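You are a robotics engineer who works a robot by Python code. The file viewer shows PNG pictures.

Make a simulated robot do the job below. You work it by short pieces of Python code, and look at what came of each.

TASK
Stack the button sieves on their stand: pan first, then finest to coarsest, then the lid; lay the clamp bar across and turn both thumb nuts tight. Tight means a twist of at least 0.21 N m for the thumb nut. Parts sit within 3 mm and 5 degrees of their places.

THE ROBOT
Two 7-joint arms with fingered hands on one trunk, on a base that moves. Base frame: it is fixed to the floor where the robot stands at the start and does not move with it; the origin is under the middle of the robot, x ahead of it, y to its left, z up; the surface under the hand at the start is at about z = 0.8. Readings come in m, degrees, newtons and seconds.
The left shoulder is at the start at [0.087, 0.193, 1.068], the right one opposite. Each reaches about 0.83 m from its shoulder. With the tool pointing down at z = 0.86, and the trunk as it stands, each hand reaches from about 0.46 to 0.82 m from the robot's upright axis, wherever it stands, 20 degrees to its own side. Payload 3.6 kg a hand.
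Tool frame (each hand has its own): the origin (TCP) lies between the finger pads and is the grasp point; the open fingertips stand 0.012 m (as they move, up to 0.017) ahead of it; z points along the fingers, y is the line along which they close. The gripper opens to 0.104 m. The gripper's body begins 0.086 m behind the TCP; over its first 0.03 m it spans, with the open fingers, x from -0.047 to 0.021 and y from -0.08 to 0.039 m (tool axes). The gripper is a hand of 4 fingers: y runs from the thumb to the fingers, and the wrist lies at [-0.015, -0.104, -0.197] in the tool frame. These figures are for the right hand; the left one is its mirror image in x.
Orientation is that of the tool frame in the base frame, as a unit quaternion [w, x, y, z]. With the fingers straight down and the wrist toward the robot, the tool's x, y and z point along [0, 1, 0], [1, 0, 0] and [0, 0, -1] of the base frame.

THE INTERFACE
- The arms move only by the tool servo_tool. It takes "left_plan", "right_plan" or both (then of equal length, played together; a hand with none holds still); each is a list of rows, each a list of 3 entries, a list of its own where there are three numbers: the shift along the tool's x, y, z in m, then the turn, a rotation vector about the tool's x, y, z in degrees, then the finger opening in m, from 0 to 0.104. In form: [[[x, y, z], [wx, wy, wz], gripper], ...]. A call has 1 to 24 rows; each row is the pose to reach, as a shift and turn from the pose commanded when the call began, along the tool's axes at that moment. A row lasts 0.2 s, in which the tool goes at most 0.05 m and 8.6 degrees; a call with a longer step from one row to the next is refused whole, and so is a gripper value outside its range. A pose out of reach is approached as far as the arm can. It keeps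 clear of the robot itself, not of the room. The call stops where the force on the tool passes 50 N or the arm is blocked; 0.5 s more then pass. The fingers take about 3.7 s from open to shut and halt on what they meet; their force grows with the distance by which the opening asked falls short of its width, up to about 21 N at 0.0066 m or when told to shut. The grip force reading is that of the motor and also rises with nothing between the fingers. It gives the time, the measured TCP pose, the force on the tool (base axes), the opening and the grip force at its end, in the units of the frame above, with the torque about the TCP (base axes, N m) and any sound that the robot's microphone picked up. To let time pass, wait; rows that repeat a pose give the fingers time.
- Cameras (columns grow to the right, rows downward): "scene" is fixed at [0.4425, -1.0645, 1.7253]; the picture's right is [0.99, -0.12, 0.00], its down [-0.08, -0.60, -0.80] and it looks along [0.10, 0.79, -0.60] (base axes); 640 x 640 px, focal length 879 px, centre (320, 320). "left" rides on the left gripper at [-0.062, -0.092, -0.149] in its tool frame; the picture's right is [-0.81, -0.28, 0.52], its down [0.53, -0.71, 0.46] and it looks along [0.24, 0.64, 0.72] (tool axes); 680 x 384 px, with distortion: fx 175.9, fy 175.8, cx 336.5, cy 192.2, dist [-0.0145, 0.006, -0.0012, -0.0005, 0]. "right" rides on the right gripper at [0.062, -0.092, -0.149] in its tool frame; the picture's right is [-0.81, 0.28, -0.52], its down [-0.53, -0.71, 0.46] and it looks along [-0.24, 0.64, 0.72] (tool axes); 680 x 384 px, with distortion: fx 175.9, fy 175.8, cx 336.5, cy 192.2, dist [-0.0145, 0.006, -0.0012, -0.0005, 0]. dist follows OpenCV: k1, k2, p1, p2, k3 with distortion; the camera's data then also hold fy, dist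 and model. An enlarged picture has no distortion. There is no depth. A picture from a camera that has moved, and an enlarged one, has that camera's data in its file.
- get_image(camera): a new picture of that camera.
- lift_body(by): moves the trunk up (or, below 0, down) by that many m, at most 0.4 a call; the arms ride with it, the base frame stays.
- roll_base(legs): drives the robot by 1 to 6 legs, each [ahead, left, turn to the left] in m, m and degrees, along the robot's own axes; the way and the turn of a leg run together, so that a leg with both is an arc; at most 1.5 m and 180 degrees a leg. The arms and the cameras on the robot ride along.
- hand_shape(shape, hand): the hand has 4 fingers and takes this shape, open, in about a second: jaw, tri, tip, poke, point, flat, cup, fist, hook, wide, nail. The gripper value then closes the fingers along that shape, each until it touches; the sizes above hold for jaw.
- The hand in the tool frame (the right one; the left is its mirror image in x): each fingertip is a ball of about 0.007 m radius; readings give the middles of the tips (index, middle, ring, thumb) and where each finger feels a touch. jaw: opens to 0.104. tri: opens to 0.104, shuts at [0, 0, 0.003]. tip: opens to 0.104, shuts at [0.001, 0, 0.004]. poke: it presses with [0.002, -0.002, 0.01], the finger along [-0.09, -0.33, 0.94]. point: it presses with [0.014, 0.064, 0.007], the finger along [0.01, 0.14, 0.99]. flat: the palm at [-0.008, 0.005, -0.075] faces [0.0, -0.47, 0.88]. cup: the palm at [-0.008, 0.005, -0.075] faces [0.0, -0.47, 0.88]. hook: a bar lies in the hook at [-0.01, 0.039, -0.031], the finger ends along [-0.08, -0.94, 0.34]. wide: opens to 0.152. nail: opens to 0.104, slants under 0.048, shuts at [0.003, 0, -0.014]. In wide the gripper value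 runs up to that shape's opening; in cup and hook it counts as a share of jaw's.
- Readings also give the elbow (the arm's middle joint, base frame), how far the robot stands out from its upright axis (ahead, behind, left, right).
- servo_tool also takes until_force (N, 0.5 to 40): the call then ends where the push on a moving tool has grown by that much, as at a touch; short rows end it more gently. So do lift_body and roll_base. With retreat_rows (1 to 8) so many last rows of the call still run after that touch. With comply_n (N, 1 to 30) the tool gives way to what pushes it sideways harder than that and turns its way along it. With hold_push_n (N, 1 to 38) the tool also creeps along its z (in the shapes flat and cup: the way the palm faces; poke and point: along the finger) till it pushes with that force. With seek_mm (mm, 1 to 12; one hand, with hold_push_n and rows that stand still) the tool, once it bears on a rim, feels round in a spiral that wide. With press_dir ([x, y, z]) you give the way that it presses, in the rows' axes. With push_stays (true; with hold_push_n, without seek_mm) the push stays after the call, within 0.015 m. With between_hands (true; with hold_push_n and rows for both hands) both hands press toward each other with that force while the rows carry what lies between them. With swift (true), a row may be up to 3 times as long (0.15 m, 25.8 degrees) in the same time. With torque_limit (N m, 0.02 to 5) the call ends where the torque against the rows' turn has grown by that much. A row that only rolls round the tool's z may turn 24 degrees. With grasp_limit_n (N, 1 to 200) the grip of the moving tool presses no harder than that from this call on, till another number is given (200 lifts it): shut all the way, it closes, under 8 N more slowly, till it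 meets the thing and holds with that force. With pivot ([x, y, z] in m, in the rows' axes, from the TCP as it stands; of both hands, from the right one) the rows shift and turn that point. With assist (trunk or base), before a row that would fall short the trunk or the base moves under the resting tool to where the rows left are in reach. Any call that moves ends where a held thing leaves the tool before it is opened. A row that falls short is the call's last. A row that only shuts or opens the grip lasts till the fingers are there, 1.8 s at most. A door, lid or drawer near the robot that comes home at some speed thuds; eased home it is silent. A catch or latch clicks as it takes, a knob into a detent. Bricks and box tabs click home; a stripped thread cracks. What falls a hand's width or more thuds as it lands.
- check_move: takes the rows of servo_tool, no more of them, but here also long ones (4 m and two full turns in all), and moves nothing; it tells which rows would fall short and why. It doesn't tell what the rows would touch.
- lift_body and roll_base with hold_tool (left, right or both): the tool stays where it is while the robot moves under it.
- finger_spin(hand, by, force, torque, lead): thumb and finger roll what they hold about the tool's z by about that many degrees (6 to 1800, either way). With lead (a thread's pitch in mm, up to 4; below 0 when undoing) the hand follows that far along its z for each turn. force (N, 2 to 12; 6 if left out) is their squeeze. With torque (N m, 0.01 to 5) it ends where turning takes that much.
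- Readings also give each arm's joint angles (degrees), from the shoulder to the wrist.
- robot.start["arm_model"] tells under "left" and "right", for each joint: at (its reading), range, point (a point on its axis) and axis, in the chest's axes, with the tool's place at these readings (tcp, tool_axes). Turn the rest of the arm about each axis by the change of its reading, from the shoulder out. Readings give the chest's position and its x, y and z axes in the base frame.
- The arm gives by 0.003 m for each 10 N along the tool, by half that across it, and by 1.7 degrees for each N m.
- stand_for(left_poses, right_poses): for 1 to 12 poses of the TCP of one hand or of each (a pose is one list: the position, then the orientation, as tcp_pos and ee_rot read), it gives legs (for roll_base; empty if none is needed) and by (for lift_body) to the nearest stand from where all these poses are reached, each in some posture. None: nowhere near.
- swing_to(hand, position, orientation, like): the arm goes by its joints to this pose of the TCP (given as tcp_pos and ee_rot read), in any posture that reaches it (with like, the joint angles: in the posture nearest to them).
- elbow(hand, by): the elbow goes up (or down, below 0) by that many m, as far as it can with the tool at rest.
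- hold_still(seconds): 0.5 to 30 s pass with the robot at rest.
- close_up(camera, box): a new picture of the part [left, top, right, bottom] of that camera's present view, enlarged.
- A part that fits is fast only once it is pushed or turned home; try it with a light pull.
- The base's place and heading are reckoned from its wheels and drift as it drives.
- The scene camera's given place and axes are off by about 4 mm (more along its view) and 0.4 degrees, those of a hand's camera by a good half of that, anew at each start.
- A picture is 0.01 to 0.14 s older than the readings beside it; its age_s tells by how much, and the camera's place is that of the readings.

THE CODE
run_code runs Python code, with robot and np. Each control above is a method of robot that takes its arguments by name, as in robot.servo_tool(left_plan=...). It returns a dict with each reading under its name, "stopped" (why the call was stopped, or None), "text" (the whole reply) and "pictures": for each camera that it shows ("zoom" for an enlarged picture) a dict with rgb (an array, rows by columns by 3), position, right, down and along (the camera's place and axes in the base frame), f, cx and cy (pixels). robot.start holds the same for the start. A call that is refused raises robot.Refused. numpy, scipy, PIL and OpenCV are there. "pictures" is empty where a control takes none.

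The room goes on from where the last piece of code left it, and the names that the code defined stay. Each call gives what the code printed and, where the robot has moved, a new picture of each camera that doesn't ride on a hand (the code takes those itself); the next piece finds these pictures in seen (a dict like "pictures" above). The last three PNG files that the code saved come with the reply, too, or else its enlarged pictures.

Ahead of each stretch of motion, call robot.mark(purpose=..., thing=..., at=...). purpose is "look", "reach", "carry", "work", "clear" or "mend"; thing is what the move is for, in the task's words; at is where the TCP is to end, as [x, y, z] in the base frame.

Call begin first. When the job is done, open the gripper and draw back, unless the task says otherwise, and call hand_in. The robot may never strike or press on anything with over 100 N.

Request:
begin()

```text
The code runs in /workdir/runs/start0.
t: 0.0
left_tcp_pos: [0.5172, 0.2319, 1.136]
left_ee_rot: [0.0, 0.707, 0.707, 0.0]
left_contact_force: [-1.1, 0.0, -0.8]
left_torque: [0.04, 0.04, -0.01]
left_finger_gap: 0.1037
left_grip_force: 0.1
left_shape: jaw
left_fingertips: [[-0.0064, 0.0587, 0.0034], [0.0113, 0.0597, 0.0042], [0.0286, 0.0597, 0.0], [0.0001, -0.0589, 0.0024]]
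left_joint angles: [130.4, 46.7, -43.8, 101.9, 72.6, -115.2, 42.8]
left_elbow: [0.3123, 0.406, 1.1123]
right_tcp_pos: [0.4682, -0.1943, 1.1557]
right_ee_rot: [0.001, 0.707, 0.707, 0.001]
right_contact_force: [0.6, 0.1, 0.1]
right_torque: [0.03, -0.01, 0.01]
right_finger_gap: 0.1036
right_grip_force: 0.1
right_shape: jaw
right_fingertips: [[0.0058, 0.0576, 0.0027], [-0.0108, 0.0588, 0.0046], [-0.0282, 0.0587, 0.0001], [-0.0001, -0.0589, 0.0023]]
right_joint angles: [142.1, 47.8, -52.9, 108.5, -95.8, 115.2, -124.8]
right_elbow: [0.2981, -0.4079, 1.1543]
trunk travel left (down, up): [-0.298, 0.239]
robot x, y, heading: [0.0006, 0.0009, 0.0]
stands out: [0.594, 0.285, 0.485, 0.485]
chest position: [0.0702, 0.0008, 1.0801]
chest axes: [[0.8254, 0.0, -0.5645], [0.0, 1.0, 0.0], [0.5645, 0.0, 0.8254]]
at 0 s; pictures: scene
```

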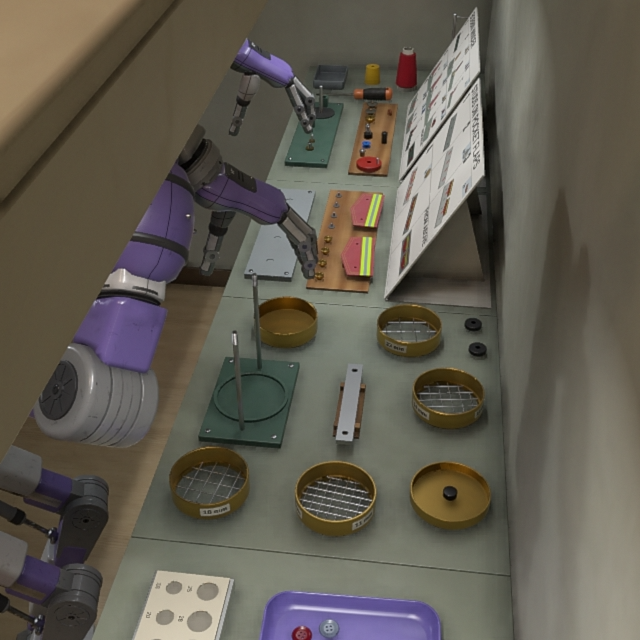

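```python
from PIL import Image
import json
print(robot.start.keys())
print(robot.start['pictures']['scene'].keys())
def sv(p,name):
    Image.fromarray(p['rgb']).save(name)
def pinfo(p):
    print({k:(v if k!='rgb' else v.shape) for k,v in p.items()})
S0=robot.start['pictures']['scene']; pinfo(S0)
r=robot.close_up(camera='scene',box=[160,250,510,600])
print(r['text']); Z0=r['pictures']['zoom']; pinfo(Z0); sv(Z0,'z0.png')
r=robot.get_image(camera='right'); R0=r['pictures']['right']; pinfo(R0); sv(R0,'r0.png')
r=robot.get_image(camera='left'); L0=r['pictures']['left']; pinfo(L0); sv(L0,'l0.png')
print(robot.start['arm_model'])
```

```text
dict_keys(['stopped', 'text', 't', 'left_tcp_pos', 'left_ee_rot', 'left_contact_force', 'left_torque', 'left_finger_gap', 'left_grip_force', 'left_shape', 'left_fingertips', 'left_joint angles', 'left_elbow', 'right_tcp_pos', 'right_ee_rot', 'right_contact_force', 'right_torque', 'right_finger_gap', 'right_grip_force', 'right_shape', 'right_fingertips', 'right_joint angles', 'right_elbow', 'trunk travel left (down, up)', 'robot x, y, heading', 'stands out', 'chest position', 'chest axes', 'pictures', 'arm_model'])
dict_keys(['position', 'right', 'down', 'along', 'f', 'cx', 'cy', 'age_s', 'rgb'])
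{'position': array([ 0.4425, -1.0645,  1.7253]), 'right': array([ 0.9922, -0.1244,  0.    ]), 'down': array([-0.0751, -0.5994, -0.7969]), 'along': array([ 0.0991,  0.7907, -0.6041]), 'f': 879.2, 'cx': 320.0, 'cy': 320.0, 'age_s': 0.106, 'rgb': (640, 640, 3)}
1.83 times; it has an f, cx and cy of its own
{'position': array([ 0.4425, -1.0645,  1.7253]), 'right': array([ 0.9922, -0.1244,  0.    ]), 'down': array([-0.0751, -0.5994, -0.7969]), 'along': array([ 0.0991,  0.7907, -0.6041]), 'f': 1607.7, 'cx': 292.6, 'cy': 128.0, 'age_s': 0.106, 'rgb': (640, 640, 3)}
{'position': array([ 0.3767, -0.1328,  1.3046]), 'right': array([ 0.2748, -0.8108,  0.5168]), 'down': array([-0.7132, -0.5324, -0.456 ]), 'along': array([ 0.6449, -0.2433, -0.7246]), 'f': 175.9, 'cx': 336.5, 'cy': 192.2, 'fy': 175.8, 'dist': array([-0.0145,  0.006 , -0.0012, -0.0005,  0.    ]), 'model': 'radial', 'age_s': 0.033, 'rgb': (384, 680, 3)}
{'position': array([0.4259, 0.1704, 1.285 ]), 'right': array([-0.2745, -0.8104, -0.5177]), 'down': array([-0.7128,  0.5329, -0.4562]), 'along': array([ 0.6455,  0.2438, -0.7238]), 'f': 175.9, 'cx': 336.5, 'cy': 192.2, 'fy': 175.8, 'dist': array([-0.0145,  0.006 , -0.0012, -0.0005,  0.    ]), 'model': 'radial', 'age_s': 0.027, 'rgb': (384, 680, 3)}
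{'left': {'at': [130.42, 46.75, -43.77, 101.93, 72.62, -115.17, 42.75], 'range': [[-66.0, 170.0], [-23.0, 147.0], [-147.0, 147.0], [2.0, 144.0], [-164.0, 164.0], [-115.0, 115.0], [-172.0, 172.0]], 'point': [[0.02, 0.1246, 0.0], [0.02, 0.1926, 0.0], [0.0688, 0.2608, 0.0416], [0.1803, 0.406, 0.1642], [0.1771, 0.3673, 0.2527], [0.1398, 0.247, 0.4026], [0.1919, 0.247, 0.3851]], 'axis': [[0.0, -1.0, 0.0], [-0.6483, 0.0, 0.7613], [-0.5217, -0.7283, -0.4443], [0.8489, -0.4948, -0.1857], [0.1906, 0.6143, -0.7657], [-0.2168, -0.7344, -0.6432], [-0.9476, 0.0, 0.3195]], 'slides': [False, False, False, False, False, False, False], 'tcp': [0.3373, 0.232, 0.2988], 'tool_axes': [[-0.0001, 1.0, -0.0001], [0.8254, 0.0001, 0.5645], [0.5645, -0.0001, -0.8254]]}, 'right': {'at': [142.06, 47.8, -52.89, 108.53, -95.8, 115.16, -124.81], 'range': [[-66.0, 170.0], [-23.0, 147.0], [-147.0, 147.0], [2.0, 144.0], [-164.0, 164.0], [-115.0, 115.0], [-172.0, 172.0]], 'point': [[0.02, -0.1246, 0.0], [0.02, -0.1926, 0.0], [0.0587, -0.262, 0.0496], [0.1456, -0.4081, 0.1897], [0.134, -0.3551, 0.2697], [0.0874, -0.2096, 0.3921], [0.1395, -0.2096, 0.3746]], 'axis': [[0.0, -1.0, 0.0], [0.7887, 0.0, -0.6148], [0.413, -0.7408, 0.5298], [-0.9037, -0.4053, 0.1377], [-0.2381, 0.7433, 0.6251], [-0.2625, 0.5704, -0.7783], [0.9476, 0.0002, -0.3195]], 'slides': [False, False, False, False, False, False, False], 'tcp': [0.2849, -0.1945, 0.2883], 'tool_axes': [[-0.0004, 1.0, -0.0004], [0.8254, 0.0005, 0.5645], [0.5645, -0.0001, -0.8254]]}}
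at 0 s; pictures: z0.png, r0.png, l0.png
```

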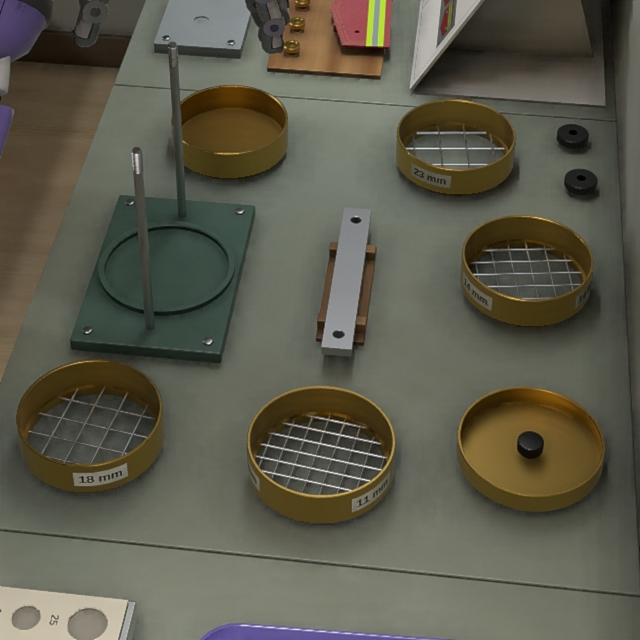

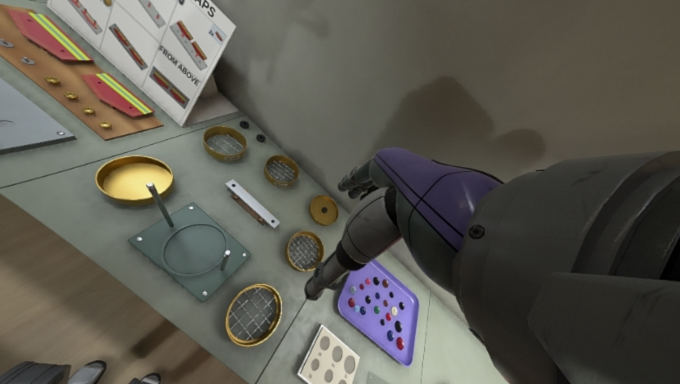

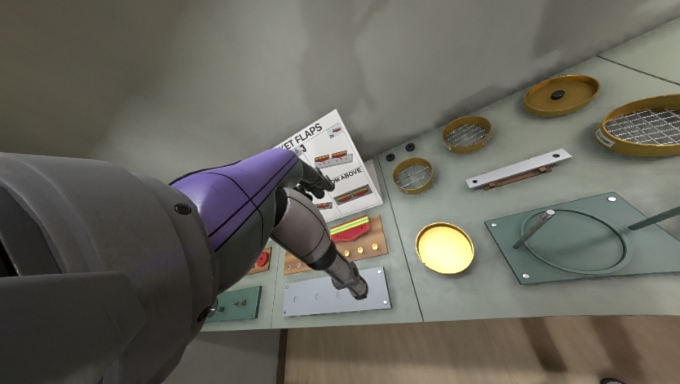

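```python
def zoom(cam,box,name=None):
    r=robot.close_up(camera=cam,box=box); p=r['pictures']['zoom']
    if name: sv(p,name)
    return p
Zst=zoom('scene',[170,265,350,445+0],'zst.png'); pinfo(Zst)
Zn=zoom('scene',[420,290,530,400],'zn.png'); pinfo(Zn)
Zb=zoom('scene',[295,350,405,460],'zb.png'); pinfo(Zb)
```

```text
{'position': array([ 0.4425, -1.0645,  1.7253]), 'right': array([ 0.9922, -0.1244,  0.    ]), 'down': array([-0.0751, -0.5994, -0.7969]), 'along': array([ 0.0991,  0.7907, -0.6041]), 'f': 3126.0, 'cx': 533.3, 'cy': 195.6, 'age_s': 0.106, 'rgb': (640, 640, 3)}
{'position': array([ 0.4425, -1.0645,  1.7253]), 'right': array([ 0.9922, -0.1244,  0.    ]), 'down': array([-0.0751, -0.5994, -0.7969]), 'along': array([ 0.0991,  0.7907, -0.6041]), 'f': 5115.3, 'cx': -581.8, 'cy': 174.5, 'age_s': 0.106, 'rgb': (640, 640, 3)}
{'position': array([ 0.4425, -1.0645,  1.7253]), 'right': array([ 0.9922, -0.1244,  0.    ]), 'down': array([-0.0751, -0.5994, -0.7969]), 'along': array([ 0.0991,  0.7907, -0.6041]), 'f': 5115.3, 'cx': 145.5, 'cy': -174.5, 'age_s': 0.106, 'rgb': (640, 640, 3)}
at 0 s; pictures: zst.png, zn.png, zb.png
```

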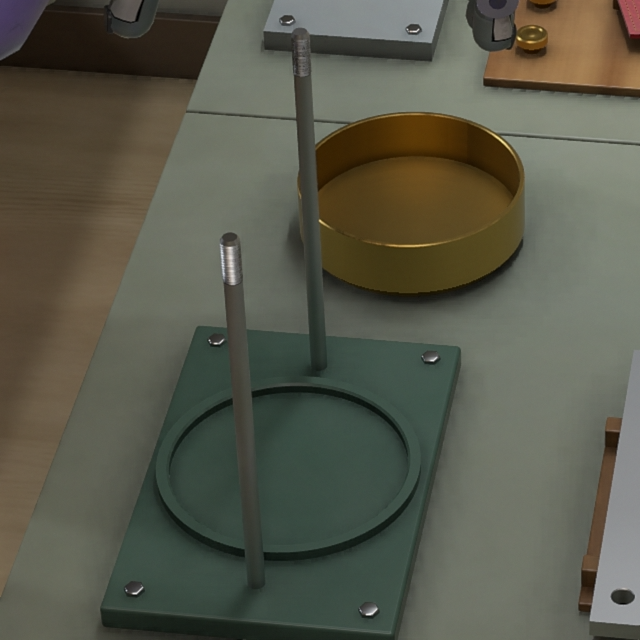

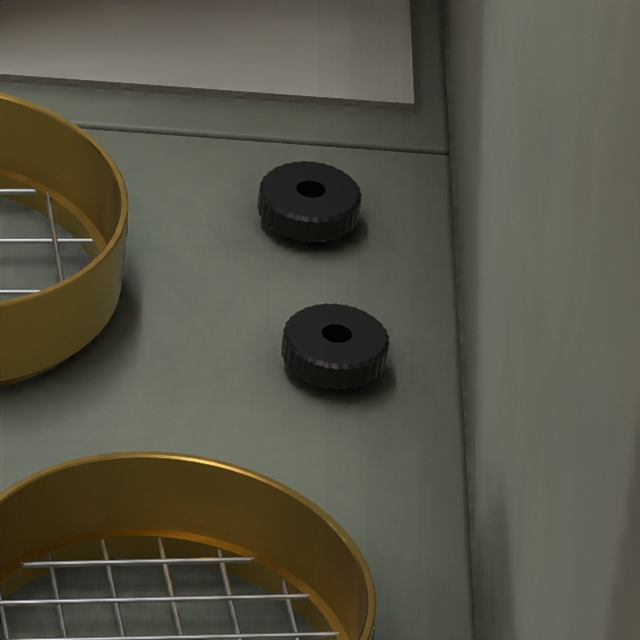

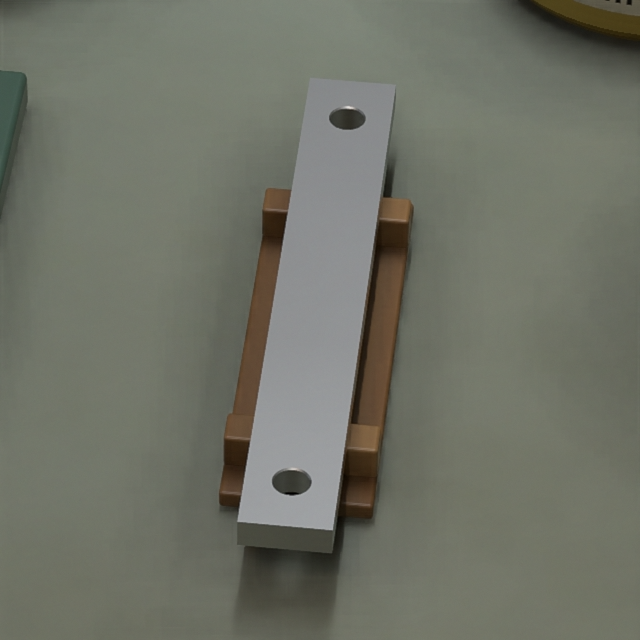

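```python
Z18=zoom('scene',[155,428,265,538],'z18.png')
Z11=zoom('scene',[281,443,391,553],'z11.png')
Zlid=zoom('scene',[396,440,506,550],'zlid.png')
```

```text
at 0 s; pictures: z18.png, z11.png, zlid.png
```

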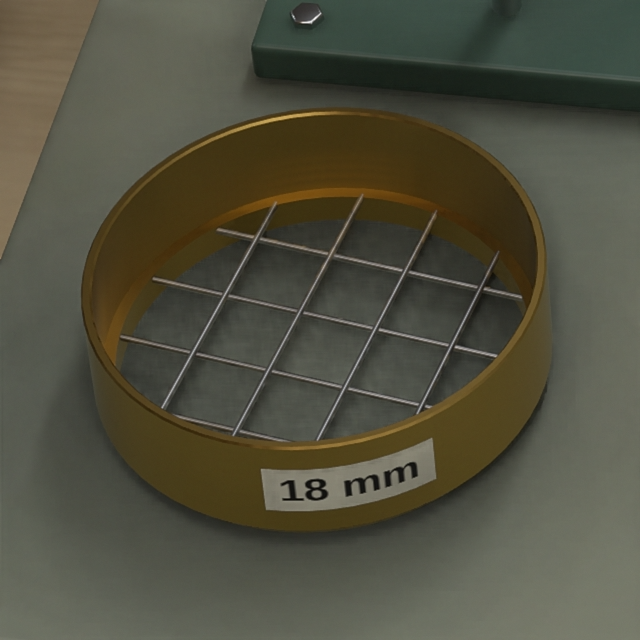

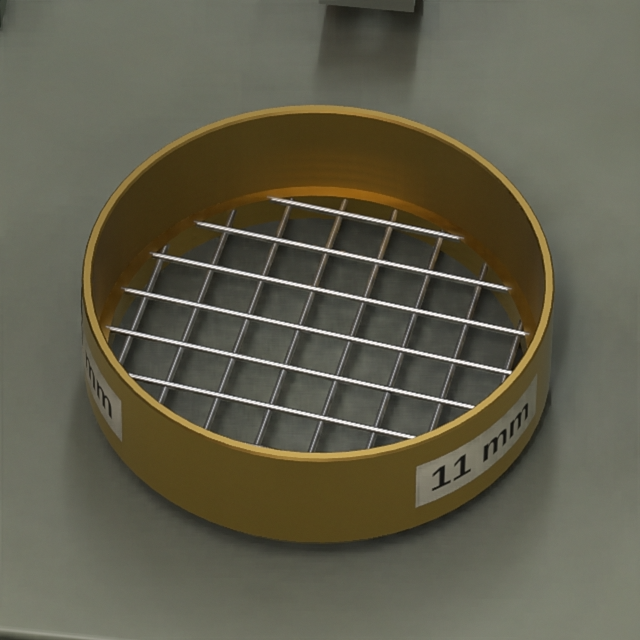

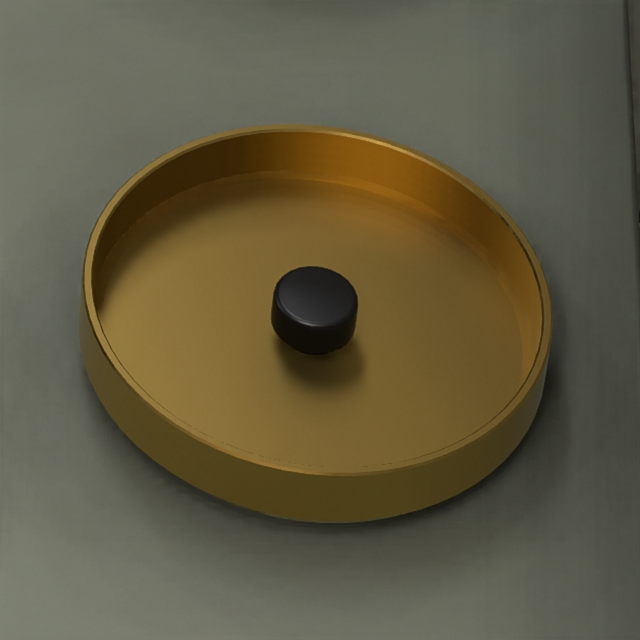

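```python
Z14=zoom('scene',[394,343,504,453],'z14.png')
Z23=zoom('scene',[355,275,465,385],'z23.png')
Zpan=zoom('scene',[231,266,341,376],'zpan.png')
```

```text
at 0 s; pictures: z14.png, z23.png, zpan.png
```

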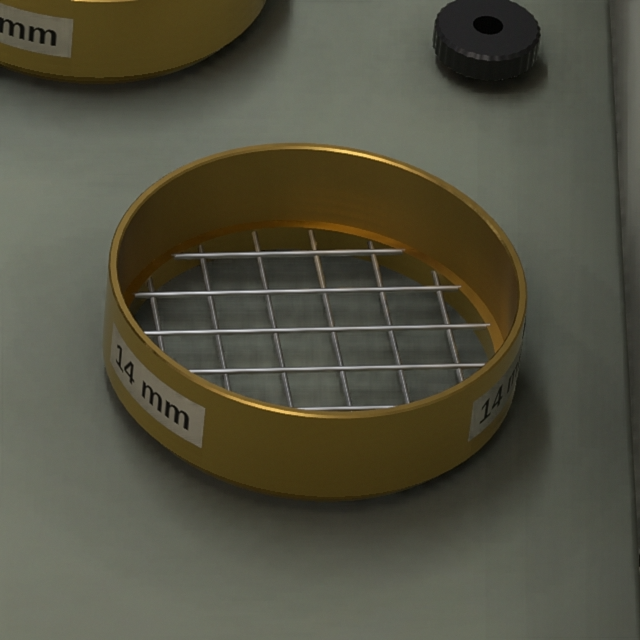

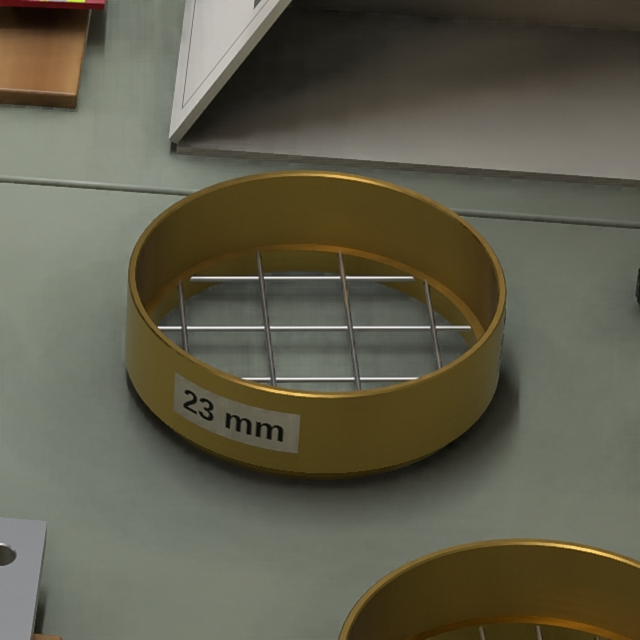

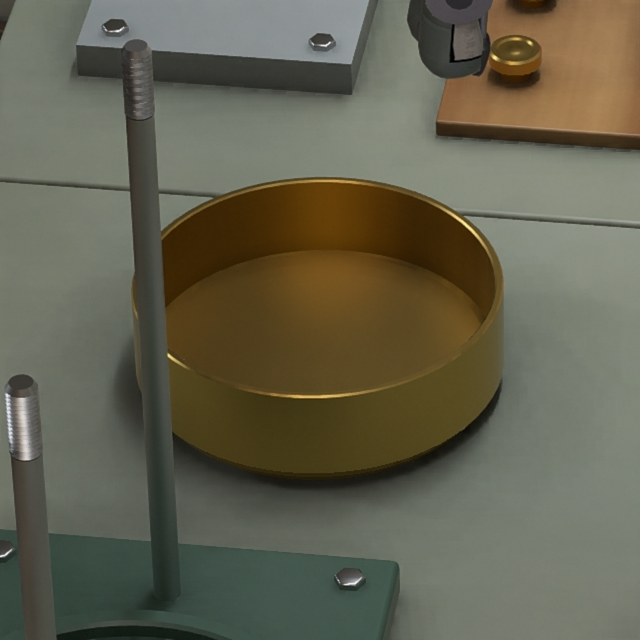

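```python
import cv2
from scipy.optimize import least_squares
from scipy.spatial.transform import Rotation as Rot
def ray(p,u,v):
    if 'dist' in p and p['dist'] is not None:
        K=np.array([[p['f'],0,p['cx']],[0,p.get('fy',p['f']),p['cy']],[0,0,1]])
        x,y=cv2.undistortPoints(np.array([[[u,v]]],float),K,np.array(p['dist']))[0,0]
    else:
        x=(u-p['cx'])/p['f']; y=(v-p['cy'])/p.get('fy',p['f'])
    d=p['along']+x*p['right']+y*p['down']
    return np.array(p['position']),d/np.linalg.norm(d)
def onz(p,u,v,z):
    o,d=ray(p,u,v); return o+d*(z-o[2])/d[2]
def proj(p,X):
    X=np.atleast_2d(X)-p['position']
    z=X@p['along']; x=X@p['right']/z; y=X@p['down']/z
    if 'dist' in p and p['dist'] is not None:
        k1,k2,p1,p2,k3=p['dist']; r2=x*x+y*y; f=1+k1*r2+k2*r2**2+k3*r2**3
        x,y=x*f+2*p1*x*y+p2*(r2+2*x*x), y*f+p1*(r2+2*y*y)+2*p2*x*y
    return np.c_[x*p['f']+p['cx'],y*p.get('fy',p['f'])+p['cy']]
def tri(obs):
    A=np.zeros((3,3));b=np.zeros(3); R=[]
    for p,u,v in obs:
        o,d=ray(p,u,v); M=np.eye(3)-np.outer(d,d); A+=M;b+=M@o; R.append((M,o))
    X=np.linalg.solve(A,b)
    return X,[round(float(np.linalg.norm(M@(X-o)))*1000,1) for M,o in R]
np.set_printoptions(precision=4,suppress=True,linewidth=160)
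RZ1=zoom('right',[110,165,260,315],'a.png'); pinfo(RZ1)
LZ1=zoom('left',[480,130,680,330],'b.png'); pinfo(LZ1)
RZ2=zoom('right',[190,105,320,235],'c.png'); pinfo(RZ2)
```

```text
{'position': array([ 0.3767, -0.1328,  1.3046]), 'right': array([ 0.2748, -0.8108,  0.5168]), 'down': array([-0.7132, -0.5324, -0.456 ]), 'along': array([ 0.6449, -0.2433, -0.7246]), 'f': 446.9, 'cx': 726.6, 'cy': 69.0, 'age_s': 0.033, 'rgb': (385, 680, 3)}
{'position': array([0.4259, 0.1704, 1.285 ]), 'right': array([-0.2745, -0.8104, -0.5177]), 'down': array([-0.7128,  0.5329, -0.4562]), 'along': array([ 0.6455,  0.2438, -0.7238]), 'f': 334.6, 'cx': 18.9, 'cy': 118.8, 'age_s': 0.027, 'rgb': (385, 680, 3)}
{'position': array([ 0.3767, -0.1328,  1.3046]), 'right': array([ 0.2748, -0.8108,  0.5168]), 'down': array([-0.7132, -0.5324, -0.456 ]), 'along': array([ 0.6449, -0.2433, -0.7246]), 'f': 517.1, 'cx': 581.0, 'cy': 257.4, 'age_s': 0.033, 'rgb': (385, 680, 3)}
at 0 s; pictures: a.png, b.png, c.png
```

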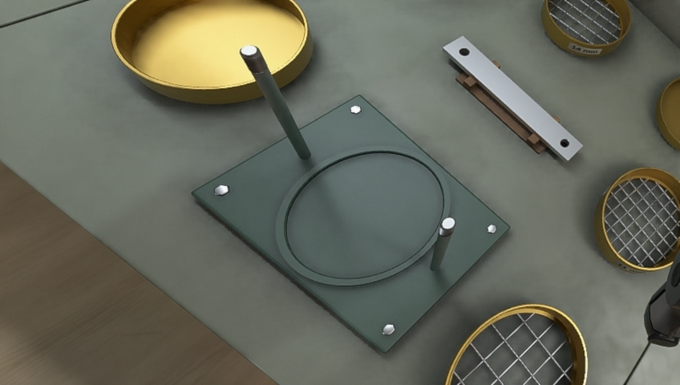

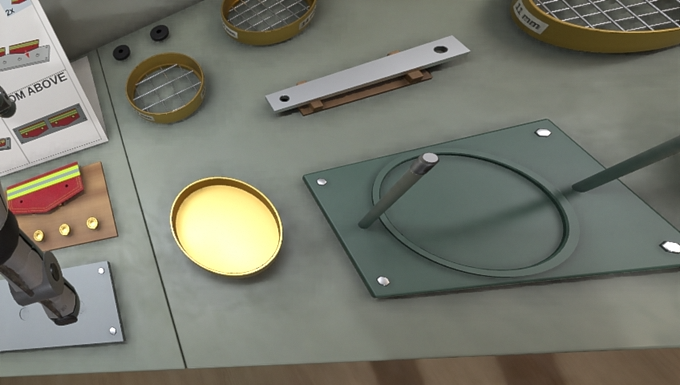

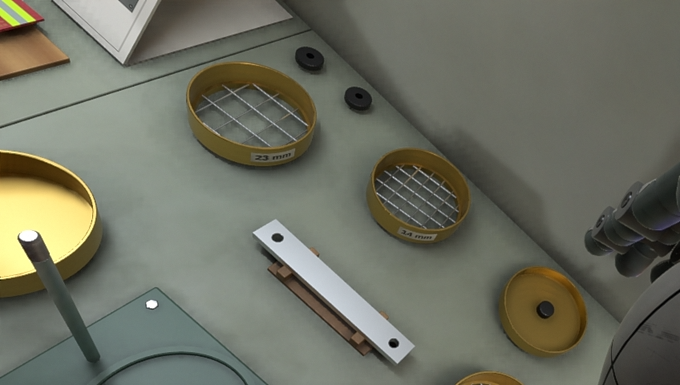

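```python
pts={
'screw_nearL':[(Zst,217,340),(RZ1,221.5,190),(LZ1,383.5,281)],
'screw_farL':[(Zst,430.5,357),(RZ1,355.5,109.5),(LZ1,322,182)],
'screw_nearR':[(Zst,134,588),(RZ1,388.5,329),(LZ1,671,246)],
'screw_farR':[(Zst,369,609),(RZ1,491.5,229),(LZ1,543,132)],
'rodL_top':[(Zpan,136,46),(RZ1,249,51),(LZ1,430,158)],
'rodR_top':[(Zpan,21,382),(RZ1,448,223)],
'holeL':[(Zb,347,117.5),(RZ1,464,52),(LZ1,284,98.5)],
'holeR':[(Zb,291.5,481),(RZ1,564.5,143),(LZ1,440.5,49)],
'nut1':[(Zn,311,188),(RZ2,310,56),(LZ1,121.5,51)],
'nut2':[(Zn,337,333),(RZ2,359,96.5),(LZ1,160,32)],
'knob':[(Zlid,315,295),(RZ2,546,309)],
}
for k,o in pts.items(): print(k,*tri(o))
```

```text
screw_nearL [0.4293 0.0503 0.8048] [6.4, 3.6, 3.3]
screw_farL [0.5268 0.0254 0.8044] [5.0, 3.1, 2.8]
screw_nearR [ 0.3882 -0.1118  0.8087] [6.0, 3.7, 2.5]
screw_farR [ 0.4851 -0.1369  0.8082] [5.2, 3.6, 2.0]
rodL_top [0.4753 0.0272 0.9879] [5.3, 3.7, 2.7]
rodR_top [ 0.4408 -0.1114  0.987 ] [3.9, 3.9]
holeL [ 0.627  -0.0112  0.8144] [3.2, 2.9, 1.6]
holeR [ 0.5903 -0.1523  0.8176] [3.5, 2.9, 1.6]
nut1 [0.8553 0.1034 0.8035] [1.2, 2.6, 1.7]
nut2 [0.8438 0.0339 0.804 ] [1.5, 1.9, 1.5]
knob [ 0.7175 -0.2794  0.8149] [2.7, 2.7]
at 0 s; pictures: none, as the robot has not moved
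```

```python
Zh=zoom('scene',[170,130,330,290],'a.png')
Zh2=zoom('scene',[215,30,325,140],'b.png')
def Rdown(yaw,pitch=0):
    R0=np.array([[0,1,0],[1,0,0],[0,0,-1]],float).T
    return Rot.from_euler('z',yaw,degrees=True).as_matrix()@R0@Rot.from_euler('x',pitch,degrees=True).as_matrix()
def quat(R):
    q=Rot.from_matrix(R).as_quat(); return [float(q[3]),float(q[0]),float(q[1]),float(q[2])]
def mat(q): return Rot.from_quat([q[1],q[2],q[3],q[0]]).as_matrix()
def pose(p,yaw,pitch=0): return [float(a) for a in p]+quat(Rdown(yaw,pitch))
for n,p,uv,z in [('pan',Zpan,(318,287),.828),('11',Z11,(318,282),.828),('14',Z14,(318,280),.828),('18',Z18,(316,279),.828),('23',Z23,(317,284),.828),('lid',Zlid,(317,302),.815)]:
    print(n,onz(p,*uv,z))
print('edge',onz(S0,225,297,.793),onz(S0,132,539,.793),'wall',onz(S0,497,316,.793),onz(S0,511,575,.793))
st=[0.458,-0.042]
for h in ['left','right']:
  for nm,ps in [('stand',[pose(st+[0.825],-14),pose(st+[1.03],-14)]),('pan',[pose([.53,.13,.815],-14)]),('11',[pose([.56,-.26,.815],-14)]),('14',[pose([.76,-.11,.815],-14)]),('18',[pose([.39,-.21,.815],-14)]),('23',[pose([.73,.06,.815],-14)]),('lid',[pose([.72,-.28,.81],-14)]),('nut',[pose([.855,.103,.80],0)])]:
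    r=robot.stand_for(**{h+'_poses':ps}); print(h,nm,r['text'])
```

```text
pan [0.5334 0.1303 0.828 ]
11 [ 0.5632 -0.2711  0.828 ]
14 [ 0.7622 -0.0928  0.828 ]
18 [ 0.3954 -0.2219  0.828 ]
23 [0.7375 0.0807 0.828 ]
lid [ 0.72   -0.2798  0.815 ]
edge [0.4327 0.2459 0.793 ] [ 0.2894 -0.2886  0.793 ] wall [0.907  0.1285 0.793 ] [ 0.7694 -0.4061  0.793 ]
left stand legs: []
by: 0.0
left pan legs: []
by: 0.0
left 11 legs: [[0.075, -0.075, 0.0]]
by: 0.0
left 14 legs: [[0.15, -0.075, 0.0]]
by: 0.0
left 18 legs: []
by: 0.0
left 23 legs: [[0.075, 0.0, 0.0]]
by: 0.0
left lid legs: [[0.15, -0.15, 0.0]]
by: 0.0
left nut legs: [[0.225, 0.0, 0.0]]
by: 0.0
right stand legs: []
by: 0.0
right pan legs: []
by: 0.0
right 11 legs: []
by: 0.0
right 14 legs: [[0.075, 0.0, 0.0]]
by: -0.1
right 18 legs: []
by: 0.1
right 23 legs: [[0.15, 0.0, 0.0]]
by: 0.0
right lid legs: [[0.075, 0.0, 0.0]]
by: 0.0
right nut legs: [[0.225, 0.15, 0.0]]
by: 0.0
at 0 s; pictures: scene, a.png, b.png
```

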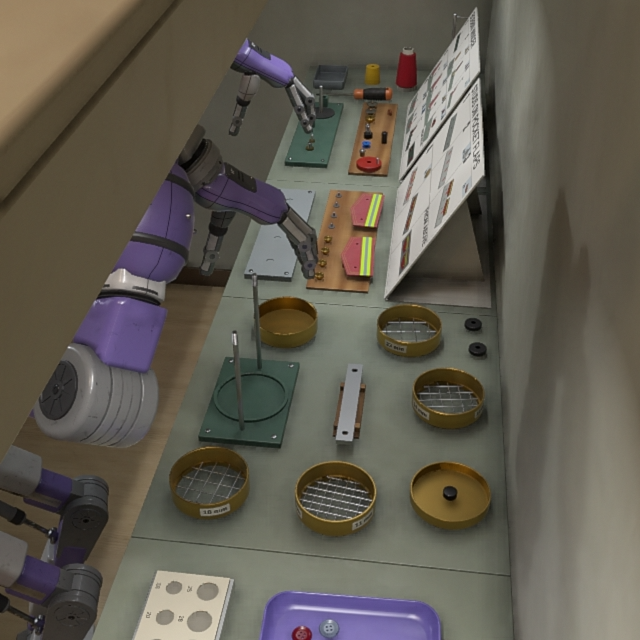

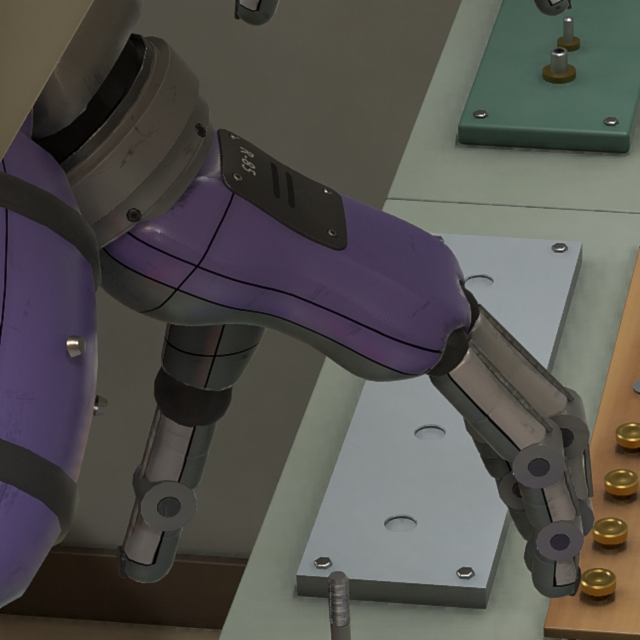

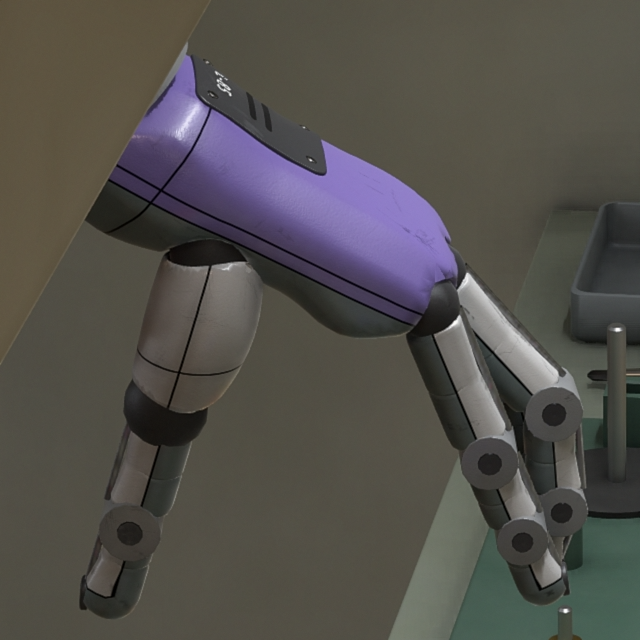

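```python
state=dict(robot.start)
def cur(h): return np.array(state[h+'_tcp_pos']),mat(state[h+'_ee_rot'])
def row_from(p0,R0,p,R,g):
    return [[float(a) for a in R0.T@(np.array(p)-p0)],[float(a) for a in Rot.from_matrix(R0.T@R).as_rotvec(degrees=True)],float(g)]
def chk(h,wps,g=0.1):
    p0,R0=cur(h)
    rows=[row_from(p0,R0,p,R,g) for p,R in wps]
    return robot.check_move(**{h+'_plan':rows})['text']
for h,nm,p,yaws in [('left','pan',[.533,.13,.82],[-14]),('right','pan',[.533,.13,.82],[-14,20]),('right','11',[.563,-.271,.82],[-14]),('right','14',[.762,-.093,.82],[-14,0,10]),('right','18',[.395,-.222,.82],[-14,10]),('left','23',[.7375,.081,.82],[-14,0]),('right','lid',[.72,-.28,.81],[-14,0]),('left','nut',[.855,.103,.80],[-8])]:
    for y in yaws:
        print(h,nm,y,chk(h,[(np.array(p)+[0,0,.08],Rdown(y)),(p,Rdown(y)),(np.array(p)+[0,0,.08],Rdown(y)),(st+[1.03],Rdown(-14)),(st+[.9],Rdown(-14)),(st+[.83],Rdown(-14))]))
```

```text
left pan -14 every row is in reach
left fingertips at the last pose, as now bent (base frame): [[0.513, -0.062, 0.827], [0.518, -0.045, 0.826], [0.523, -0.029, 0.83], [0.401, -0.028, 0.828]]
right pan -14 every row is in reach
right fingertips at the last pose, as now bent (base frame): [[0.515, -0.05, 0.828], [0.512, -0.067, 0.827], [0.508, -0.084, 0.831], [0.4, -0.028, 0.829]]
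right pan 20 every row is in reach
right fingertips at the last pose, as now bent (base frame): [[0.515, -0.05, 0.828], [0.512, -0.067, 0.827], [0.508, -0.084, 0.831], [0.4, -0.028, 0.829]]
right 11 -14 every row is in reach
right fingertips at the last pose, as now bent (base frame): [[0.515, -0.05, 0.828], [0.512, -0.067, 0.827], [0.508, -0.084, 0.831], [0.4, -0.028, 0.829]]
right 14 -14 every row is in reach
right fingertips at the last pose, as now bent (base frame): [[0.515, -0.05, 0.828], [0.512, -0.067, 0.827], [0.508, -0.084, 0.831], [0.4, -0.028, 0.829]]
right 14 0 every row is in reach
right fingertips at the last pose, as now bent (base frame): [[0.515, -0.05, 0.828], [0.512, -0.067, 0.827], [0.508, -0.084, 0.831], [0.4, -0.028, 0.829]]
right 14 10 every row is in reach
right fingertips at the last pose, as now bent (base frame): [[0.515, -0.05, 0.828], [0.512, -0.067, 0.827], [0.508, -0.084, 0.831], [0.4, -0.028, 0.829]]
right 18 -14 right hand would fall short: row 1, 2, 3, 4 (row 1: joint 4 at its end (1 is at the shoulder); short by 0.068 m and 3.0 degrees; another posture of the arm reaches the last pose; with assist the robot looks for a place from which the rows are in reach)
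right fingertips at the last pose, as now bent (base frame): [[0.515, -0.05, 0.828], [0.512, -0.067, 0.827], [0.508, -0.084, 0.831], [0.4, -0.028, 0.829]]
right 18 10 right hand would fall short: row 1, 2, 3, 4 (row 1: joint 4 at its end (1 is at the shoulder); short by 0.052 m and 2.0 degrees; another posture of the arm reaches the last pose; with assist the robot looks for a place from which the rows are in reach)
right fingertips at the last pose, as now bent (base frame): [[0.515, -0.05, 0.828], [0.512, -0.067, 0.827], [0.508, -0.084, 0.831], [0.4, -0.028, 0.829]]
left 23 -14 every row is in reach
left fingertips at the last pose, as now bent (base frame): [[0.513, -0.062, 0.827], [0.518, -0.045, 0.826], [0.523, -0.029, 0.83], [0.401, -0.028, 0.828]]
left 23 0 every row is in reach
left fingertips at the last pose, as now bent (base frame): [[0.513, -0.062, 0.827], [0.518, -0.045, 0.826], [0.523, -0.029, 0.83], [0.401, -0.028, 0.828]]
right lid -14 every row is in reach
right fingertips at the last pose, as now bent (base frame): [[0.515, -0.05, 0.828], [0.512, -0.067, 0.827], [0.508, -0.084, 0.831], [0.4, -0.028, 0.829]]
right lid 0 every row is in reach
right fingertips at the last pose, as now bent (base frame): [[0.515, -0.05, 0.828], [0.512, -0.067, 0.827], [0.508, -0.084, 0.831], [0.4, -0.028, 0.829]]
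left nut -8 left hand would fall short: row 1, 2, 3, 4 (row 1: the arm is stretched; short by 0.087 m and 2.0 degrees; another posture of the arm reaches the last pose; with assist the robot looks for a place from which the rows are in reach)
left fingertips at the last pose, as now bent (base frame): [[0.513, -0.062, 0.827], [0.518, -0.045, 0.826], [0.523, -0.029, 0.83], [0.401, -0.028, 0.828]]
at 0 s; pictures: scene
```

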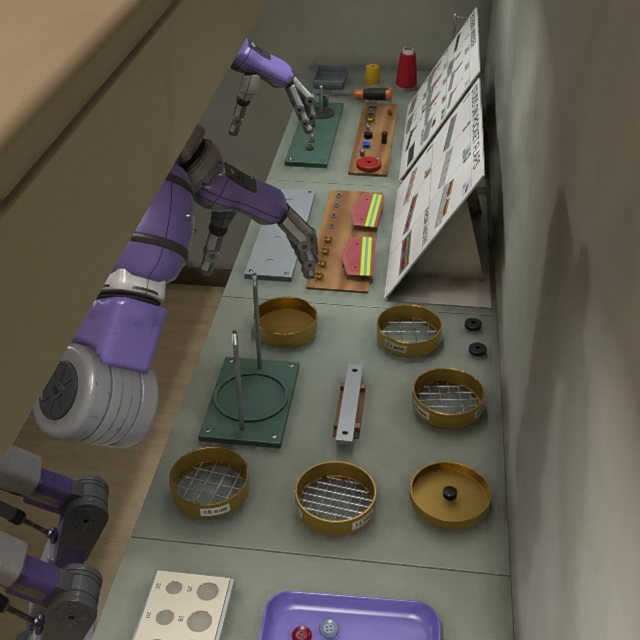

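```python
from scipy.ndimage import map_coordinates, gaussian_filter, gaussian_filter1d
from PIL import ImageDraw
# ---- parameters
P={'scene':np.zeros(6),'right':np.zeros(6),'left':np.zeros(6),
 'pan':np.array([.5334,.1303]),'s11':np.array([.5632,-.2711]),'s14':np.array([.7622,-.0928]),'s18':np.array([.3954,-.2219]),'s23':np.array([.7375,.0807]),'lid':np.array([.72,-.2798]),
 'zs':np.array([.828]),'zp':np.array([.828]),'zl':np.array([.815]),'Ro':np.array([.0515]),'Ri':np.array([.0495])}
for k,o in pts.items(): P[k]=tri(o)[0]
def camname(p):
    return p.get('cam')
for p in [S0,Z0,Zst,Zn,Zb,Z18,Z11,Zlid,Z14,Z23,Zpan,Zh,Zh2]: p['cam']='scene'
for p in [R0,RZ1,RZ2]: p['cam']='right'
for p in [L0,LZ1]: p['cam']='left'
def corr(p,P):
    c=P[p['cam']]
    M=np.c_[p['right'],p['down'],p['along']]
    if '_M' not in p:
        U,_,Vt=np.linalg.svd(M); p['_M']=U@Vt
    M=p['_M']
    pos=p['position']+M@c[:3]
    M2=M@Rot.from_rotvec(c[3:]).as_matrix()
    e=p.get('epoch')
    if e and p['cam']!='scene':
        b=P[e]; Rz=Rot.from_rotvec(b[3:]).as_matrix(); c0=np.array([.458,-.042,.9])
        pos=Rz@(pos-c0)+c0+b[:3]; M2=Rz@M2
    q=dict(p); q['position']=pos; q['right'],q['down'],q['along']=M2.T
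    return q
PRI={'scene':np.r_[.003,.003,.006,[np.radians(.3)]*3],'right':np.r_[.002,.002,.003,[np.radians(.2)]*3],'left':np.r_[.002,.002,.003,[np.radians(.2)]*3]}
def solve(keys,fun,P,loss='soft_l1',verbose=True):
    sizes=[len(P[k]) for k in keys]; x0=np.concatenate([P[k] for k in keys])
    def un(x):
        Q=dict(P); i=0
        for k,s in zip(keys,sizes): Q[k]=x[i:i+s]; i+=s
        return Q
    def f(x):
        Q=un(x); r=[fun(Q)]
        for k in keys:
            if k in PRI: r.append(Q[k]/PRI[k])
        return np.concatenate(r)
    s=least_squares(f,x0,loss=loss,f_scale=2.0,x_scale=1e-3,diff_step=None)
    Q=un(s.x)
    C=np.linalg.pinv(s.jac.T@s.jac); sd=un(np.sqrt(np.diag(C)))
    if verbose:
        for k in keys: print(k,Q[k],'+-',np.round(sd[k]*1000,1))
        print('rms',np.sqrt(np.mean(s.fun**2)),len(s.fun))
    return Q
def fpts(Q):
    r=[]
    for k,o in pts.items():
        for p,u,v in o:
            s=max(0.5,p['f']/2500)
            r.append((proj(corr(p,Q),Q[k])[0]-[u,v])/s)
    zs=[Q[k][2] for k in pts if k.startswith('screw')]
    r.append((np.array(zs)-np.mean(zs))/.0002)
    r.append(np.array([Q['rodL_top'][2]-Q['rodR_top'][2],Q['holeL'][2]-Q['holeR'][2],Q['nut1'][2]-Q['nut2'][2]])/.0002)
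    return np.concatenate(r)
P=solve(['scene','right','left']+list(pts),fpts,P)
def zoom_at(cam,X,half,full=None,epoch=None):
    # box around 3D point X, half-size in m
    if cam=='scene': f=S0
    else: f=full
    q=corr(f,P)
    X=np.array(X,float)
    offs=np.array([[a,b,c] for a,b in [(1,0),(-1,0),(0,1),(0,-1),(.7,.7),(.7,-.7),(-.7,.7),(-.7,-.7)] for c in (-.3,.3)])*half
    uv=proj(q,X+offs); lo=uv.min(0); hi=uv.max(0); c=(lo+hi)/2; s=(hi-lo)
    H,W=f['rgb'].shape[:2]
    w=max(s[0],s[1]*W/H,W/6.); w=min(w,W); h=w*H/W
    l=np.clip(c[0]-w/2,0,W-w); t=np.clip(c[1]-h/2,0,H-h)
    p=zoom(cam,[int(round(l)),int(round(t)),int(round(l+w)),int(round(t+h))]); p['cam']=cam; p['epoch']=f.get('epoch')
    return p
def montage(ims,name,cols=2):
    ims=[np.array(i) for i in ims]
    h=max(i.shape[0] for i in ims); w=max(i.shape[1] for i in ims); rows=(len(ims)+cols-1)//cols
    M=np.zeros((rows*h,cols*w,3),np.uint8)
    for n,i in enumerate(ims): M[(n//cols)*h:(n//cols)*h+i.shape[0],(n%cols)*w:(n%cols)*w+i.shape[1]]=i
    Image.fromarray(M).save(name)
V0={}
for cam,full in [('right',R0),('left',L0)]:
    for k in ['pan','s11','s14','s18','s23','lid']:
        if cam=='left' and k=='s18': continue
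        V0[cam,k]=zoom_at(cam,np.r_[P[k],.815],.062,full)
    montage([V0[c,k]['rgb'] for c,k in V0 if c==cam],cam+'.png')
for k,p in zip(['pan','s11','s14','s18','s23','lid'],[Zpan,Z11,Z14,Z18,Z23,Zlid]): V0['scene',k]=p
```

```text
scene [-0.0008  0.0018 -0.0028  0.0069 -0.0066 -0.0011] +- [2.5 2.6 5.5 2.2 2.2 2.5]
right [-0.001  -0.0024 -0.0011  0.0004 -0.0002 -0.0003] +- [1.6 1.6 2.  2.3 2.4 2.1]
left [ 0.0015 -0.0002 -0.0008  0.0008 -0.0008  0.0022] +- [1.9 1.6 2.1 2.4 2.5 2.4]
screw_nearL [0.4257 0.0509 0.8153] +- [2.1 1.9 3.3]
screw_farL [0.5218 0.0263 0.8153] +- [2.2 1.9 3.3]
screw_nearR [ 0.3854 -0.1089  0.8154] +- [2.1 1.8 3.3]
screw_farR [ 0.4813 -0.1335  0.8154] +- [2.1 1.9 3.3]
rodL_top [0.471  0.0284 0.9959] +- [1.9 1.7 2.5]
rodR_top [ 0.4361 -0.1101  0.9959] +- [1.9 1.6 2.5]
holeL [ 0.6204 -0.0096  0.8254] +- [2.4 1.9 3.3]
holeR [ 0.5852 -0.1486  0.8254] +- [2.3 1.9 3.3]
nut1 [0.844  0.1027 0.8159] +- [3.4 2.3 3.6]
nut2 [0.8334 0.0345 0.8159] +- [3.3 2.1 3.5]
knob [ 0.7111 -0.2751  0.823 ] +- [2.7 2.2 3.3]
rms 0.44030649076652323 87
at 0 s; pictures: right.png, left.png
```

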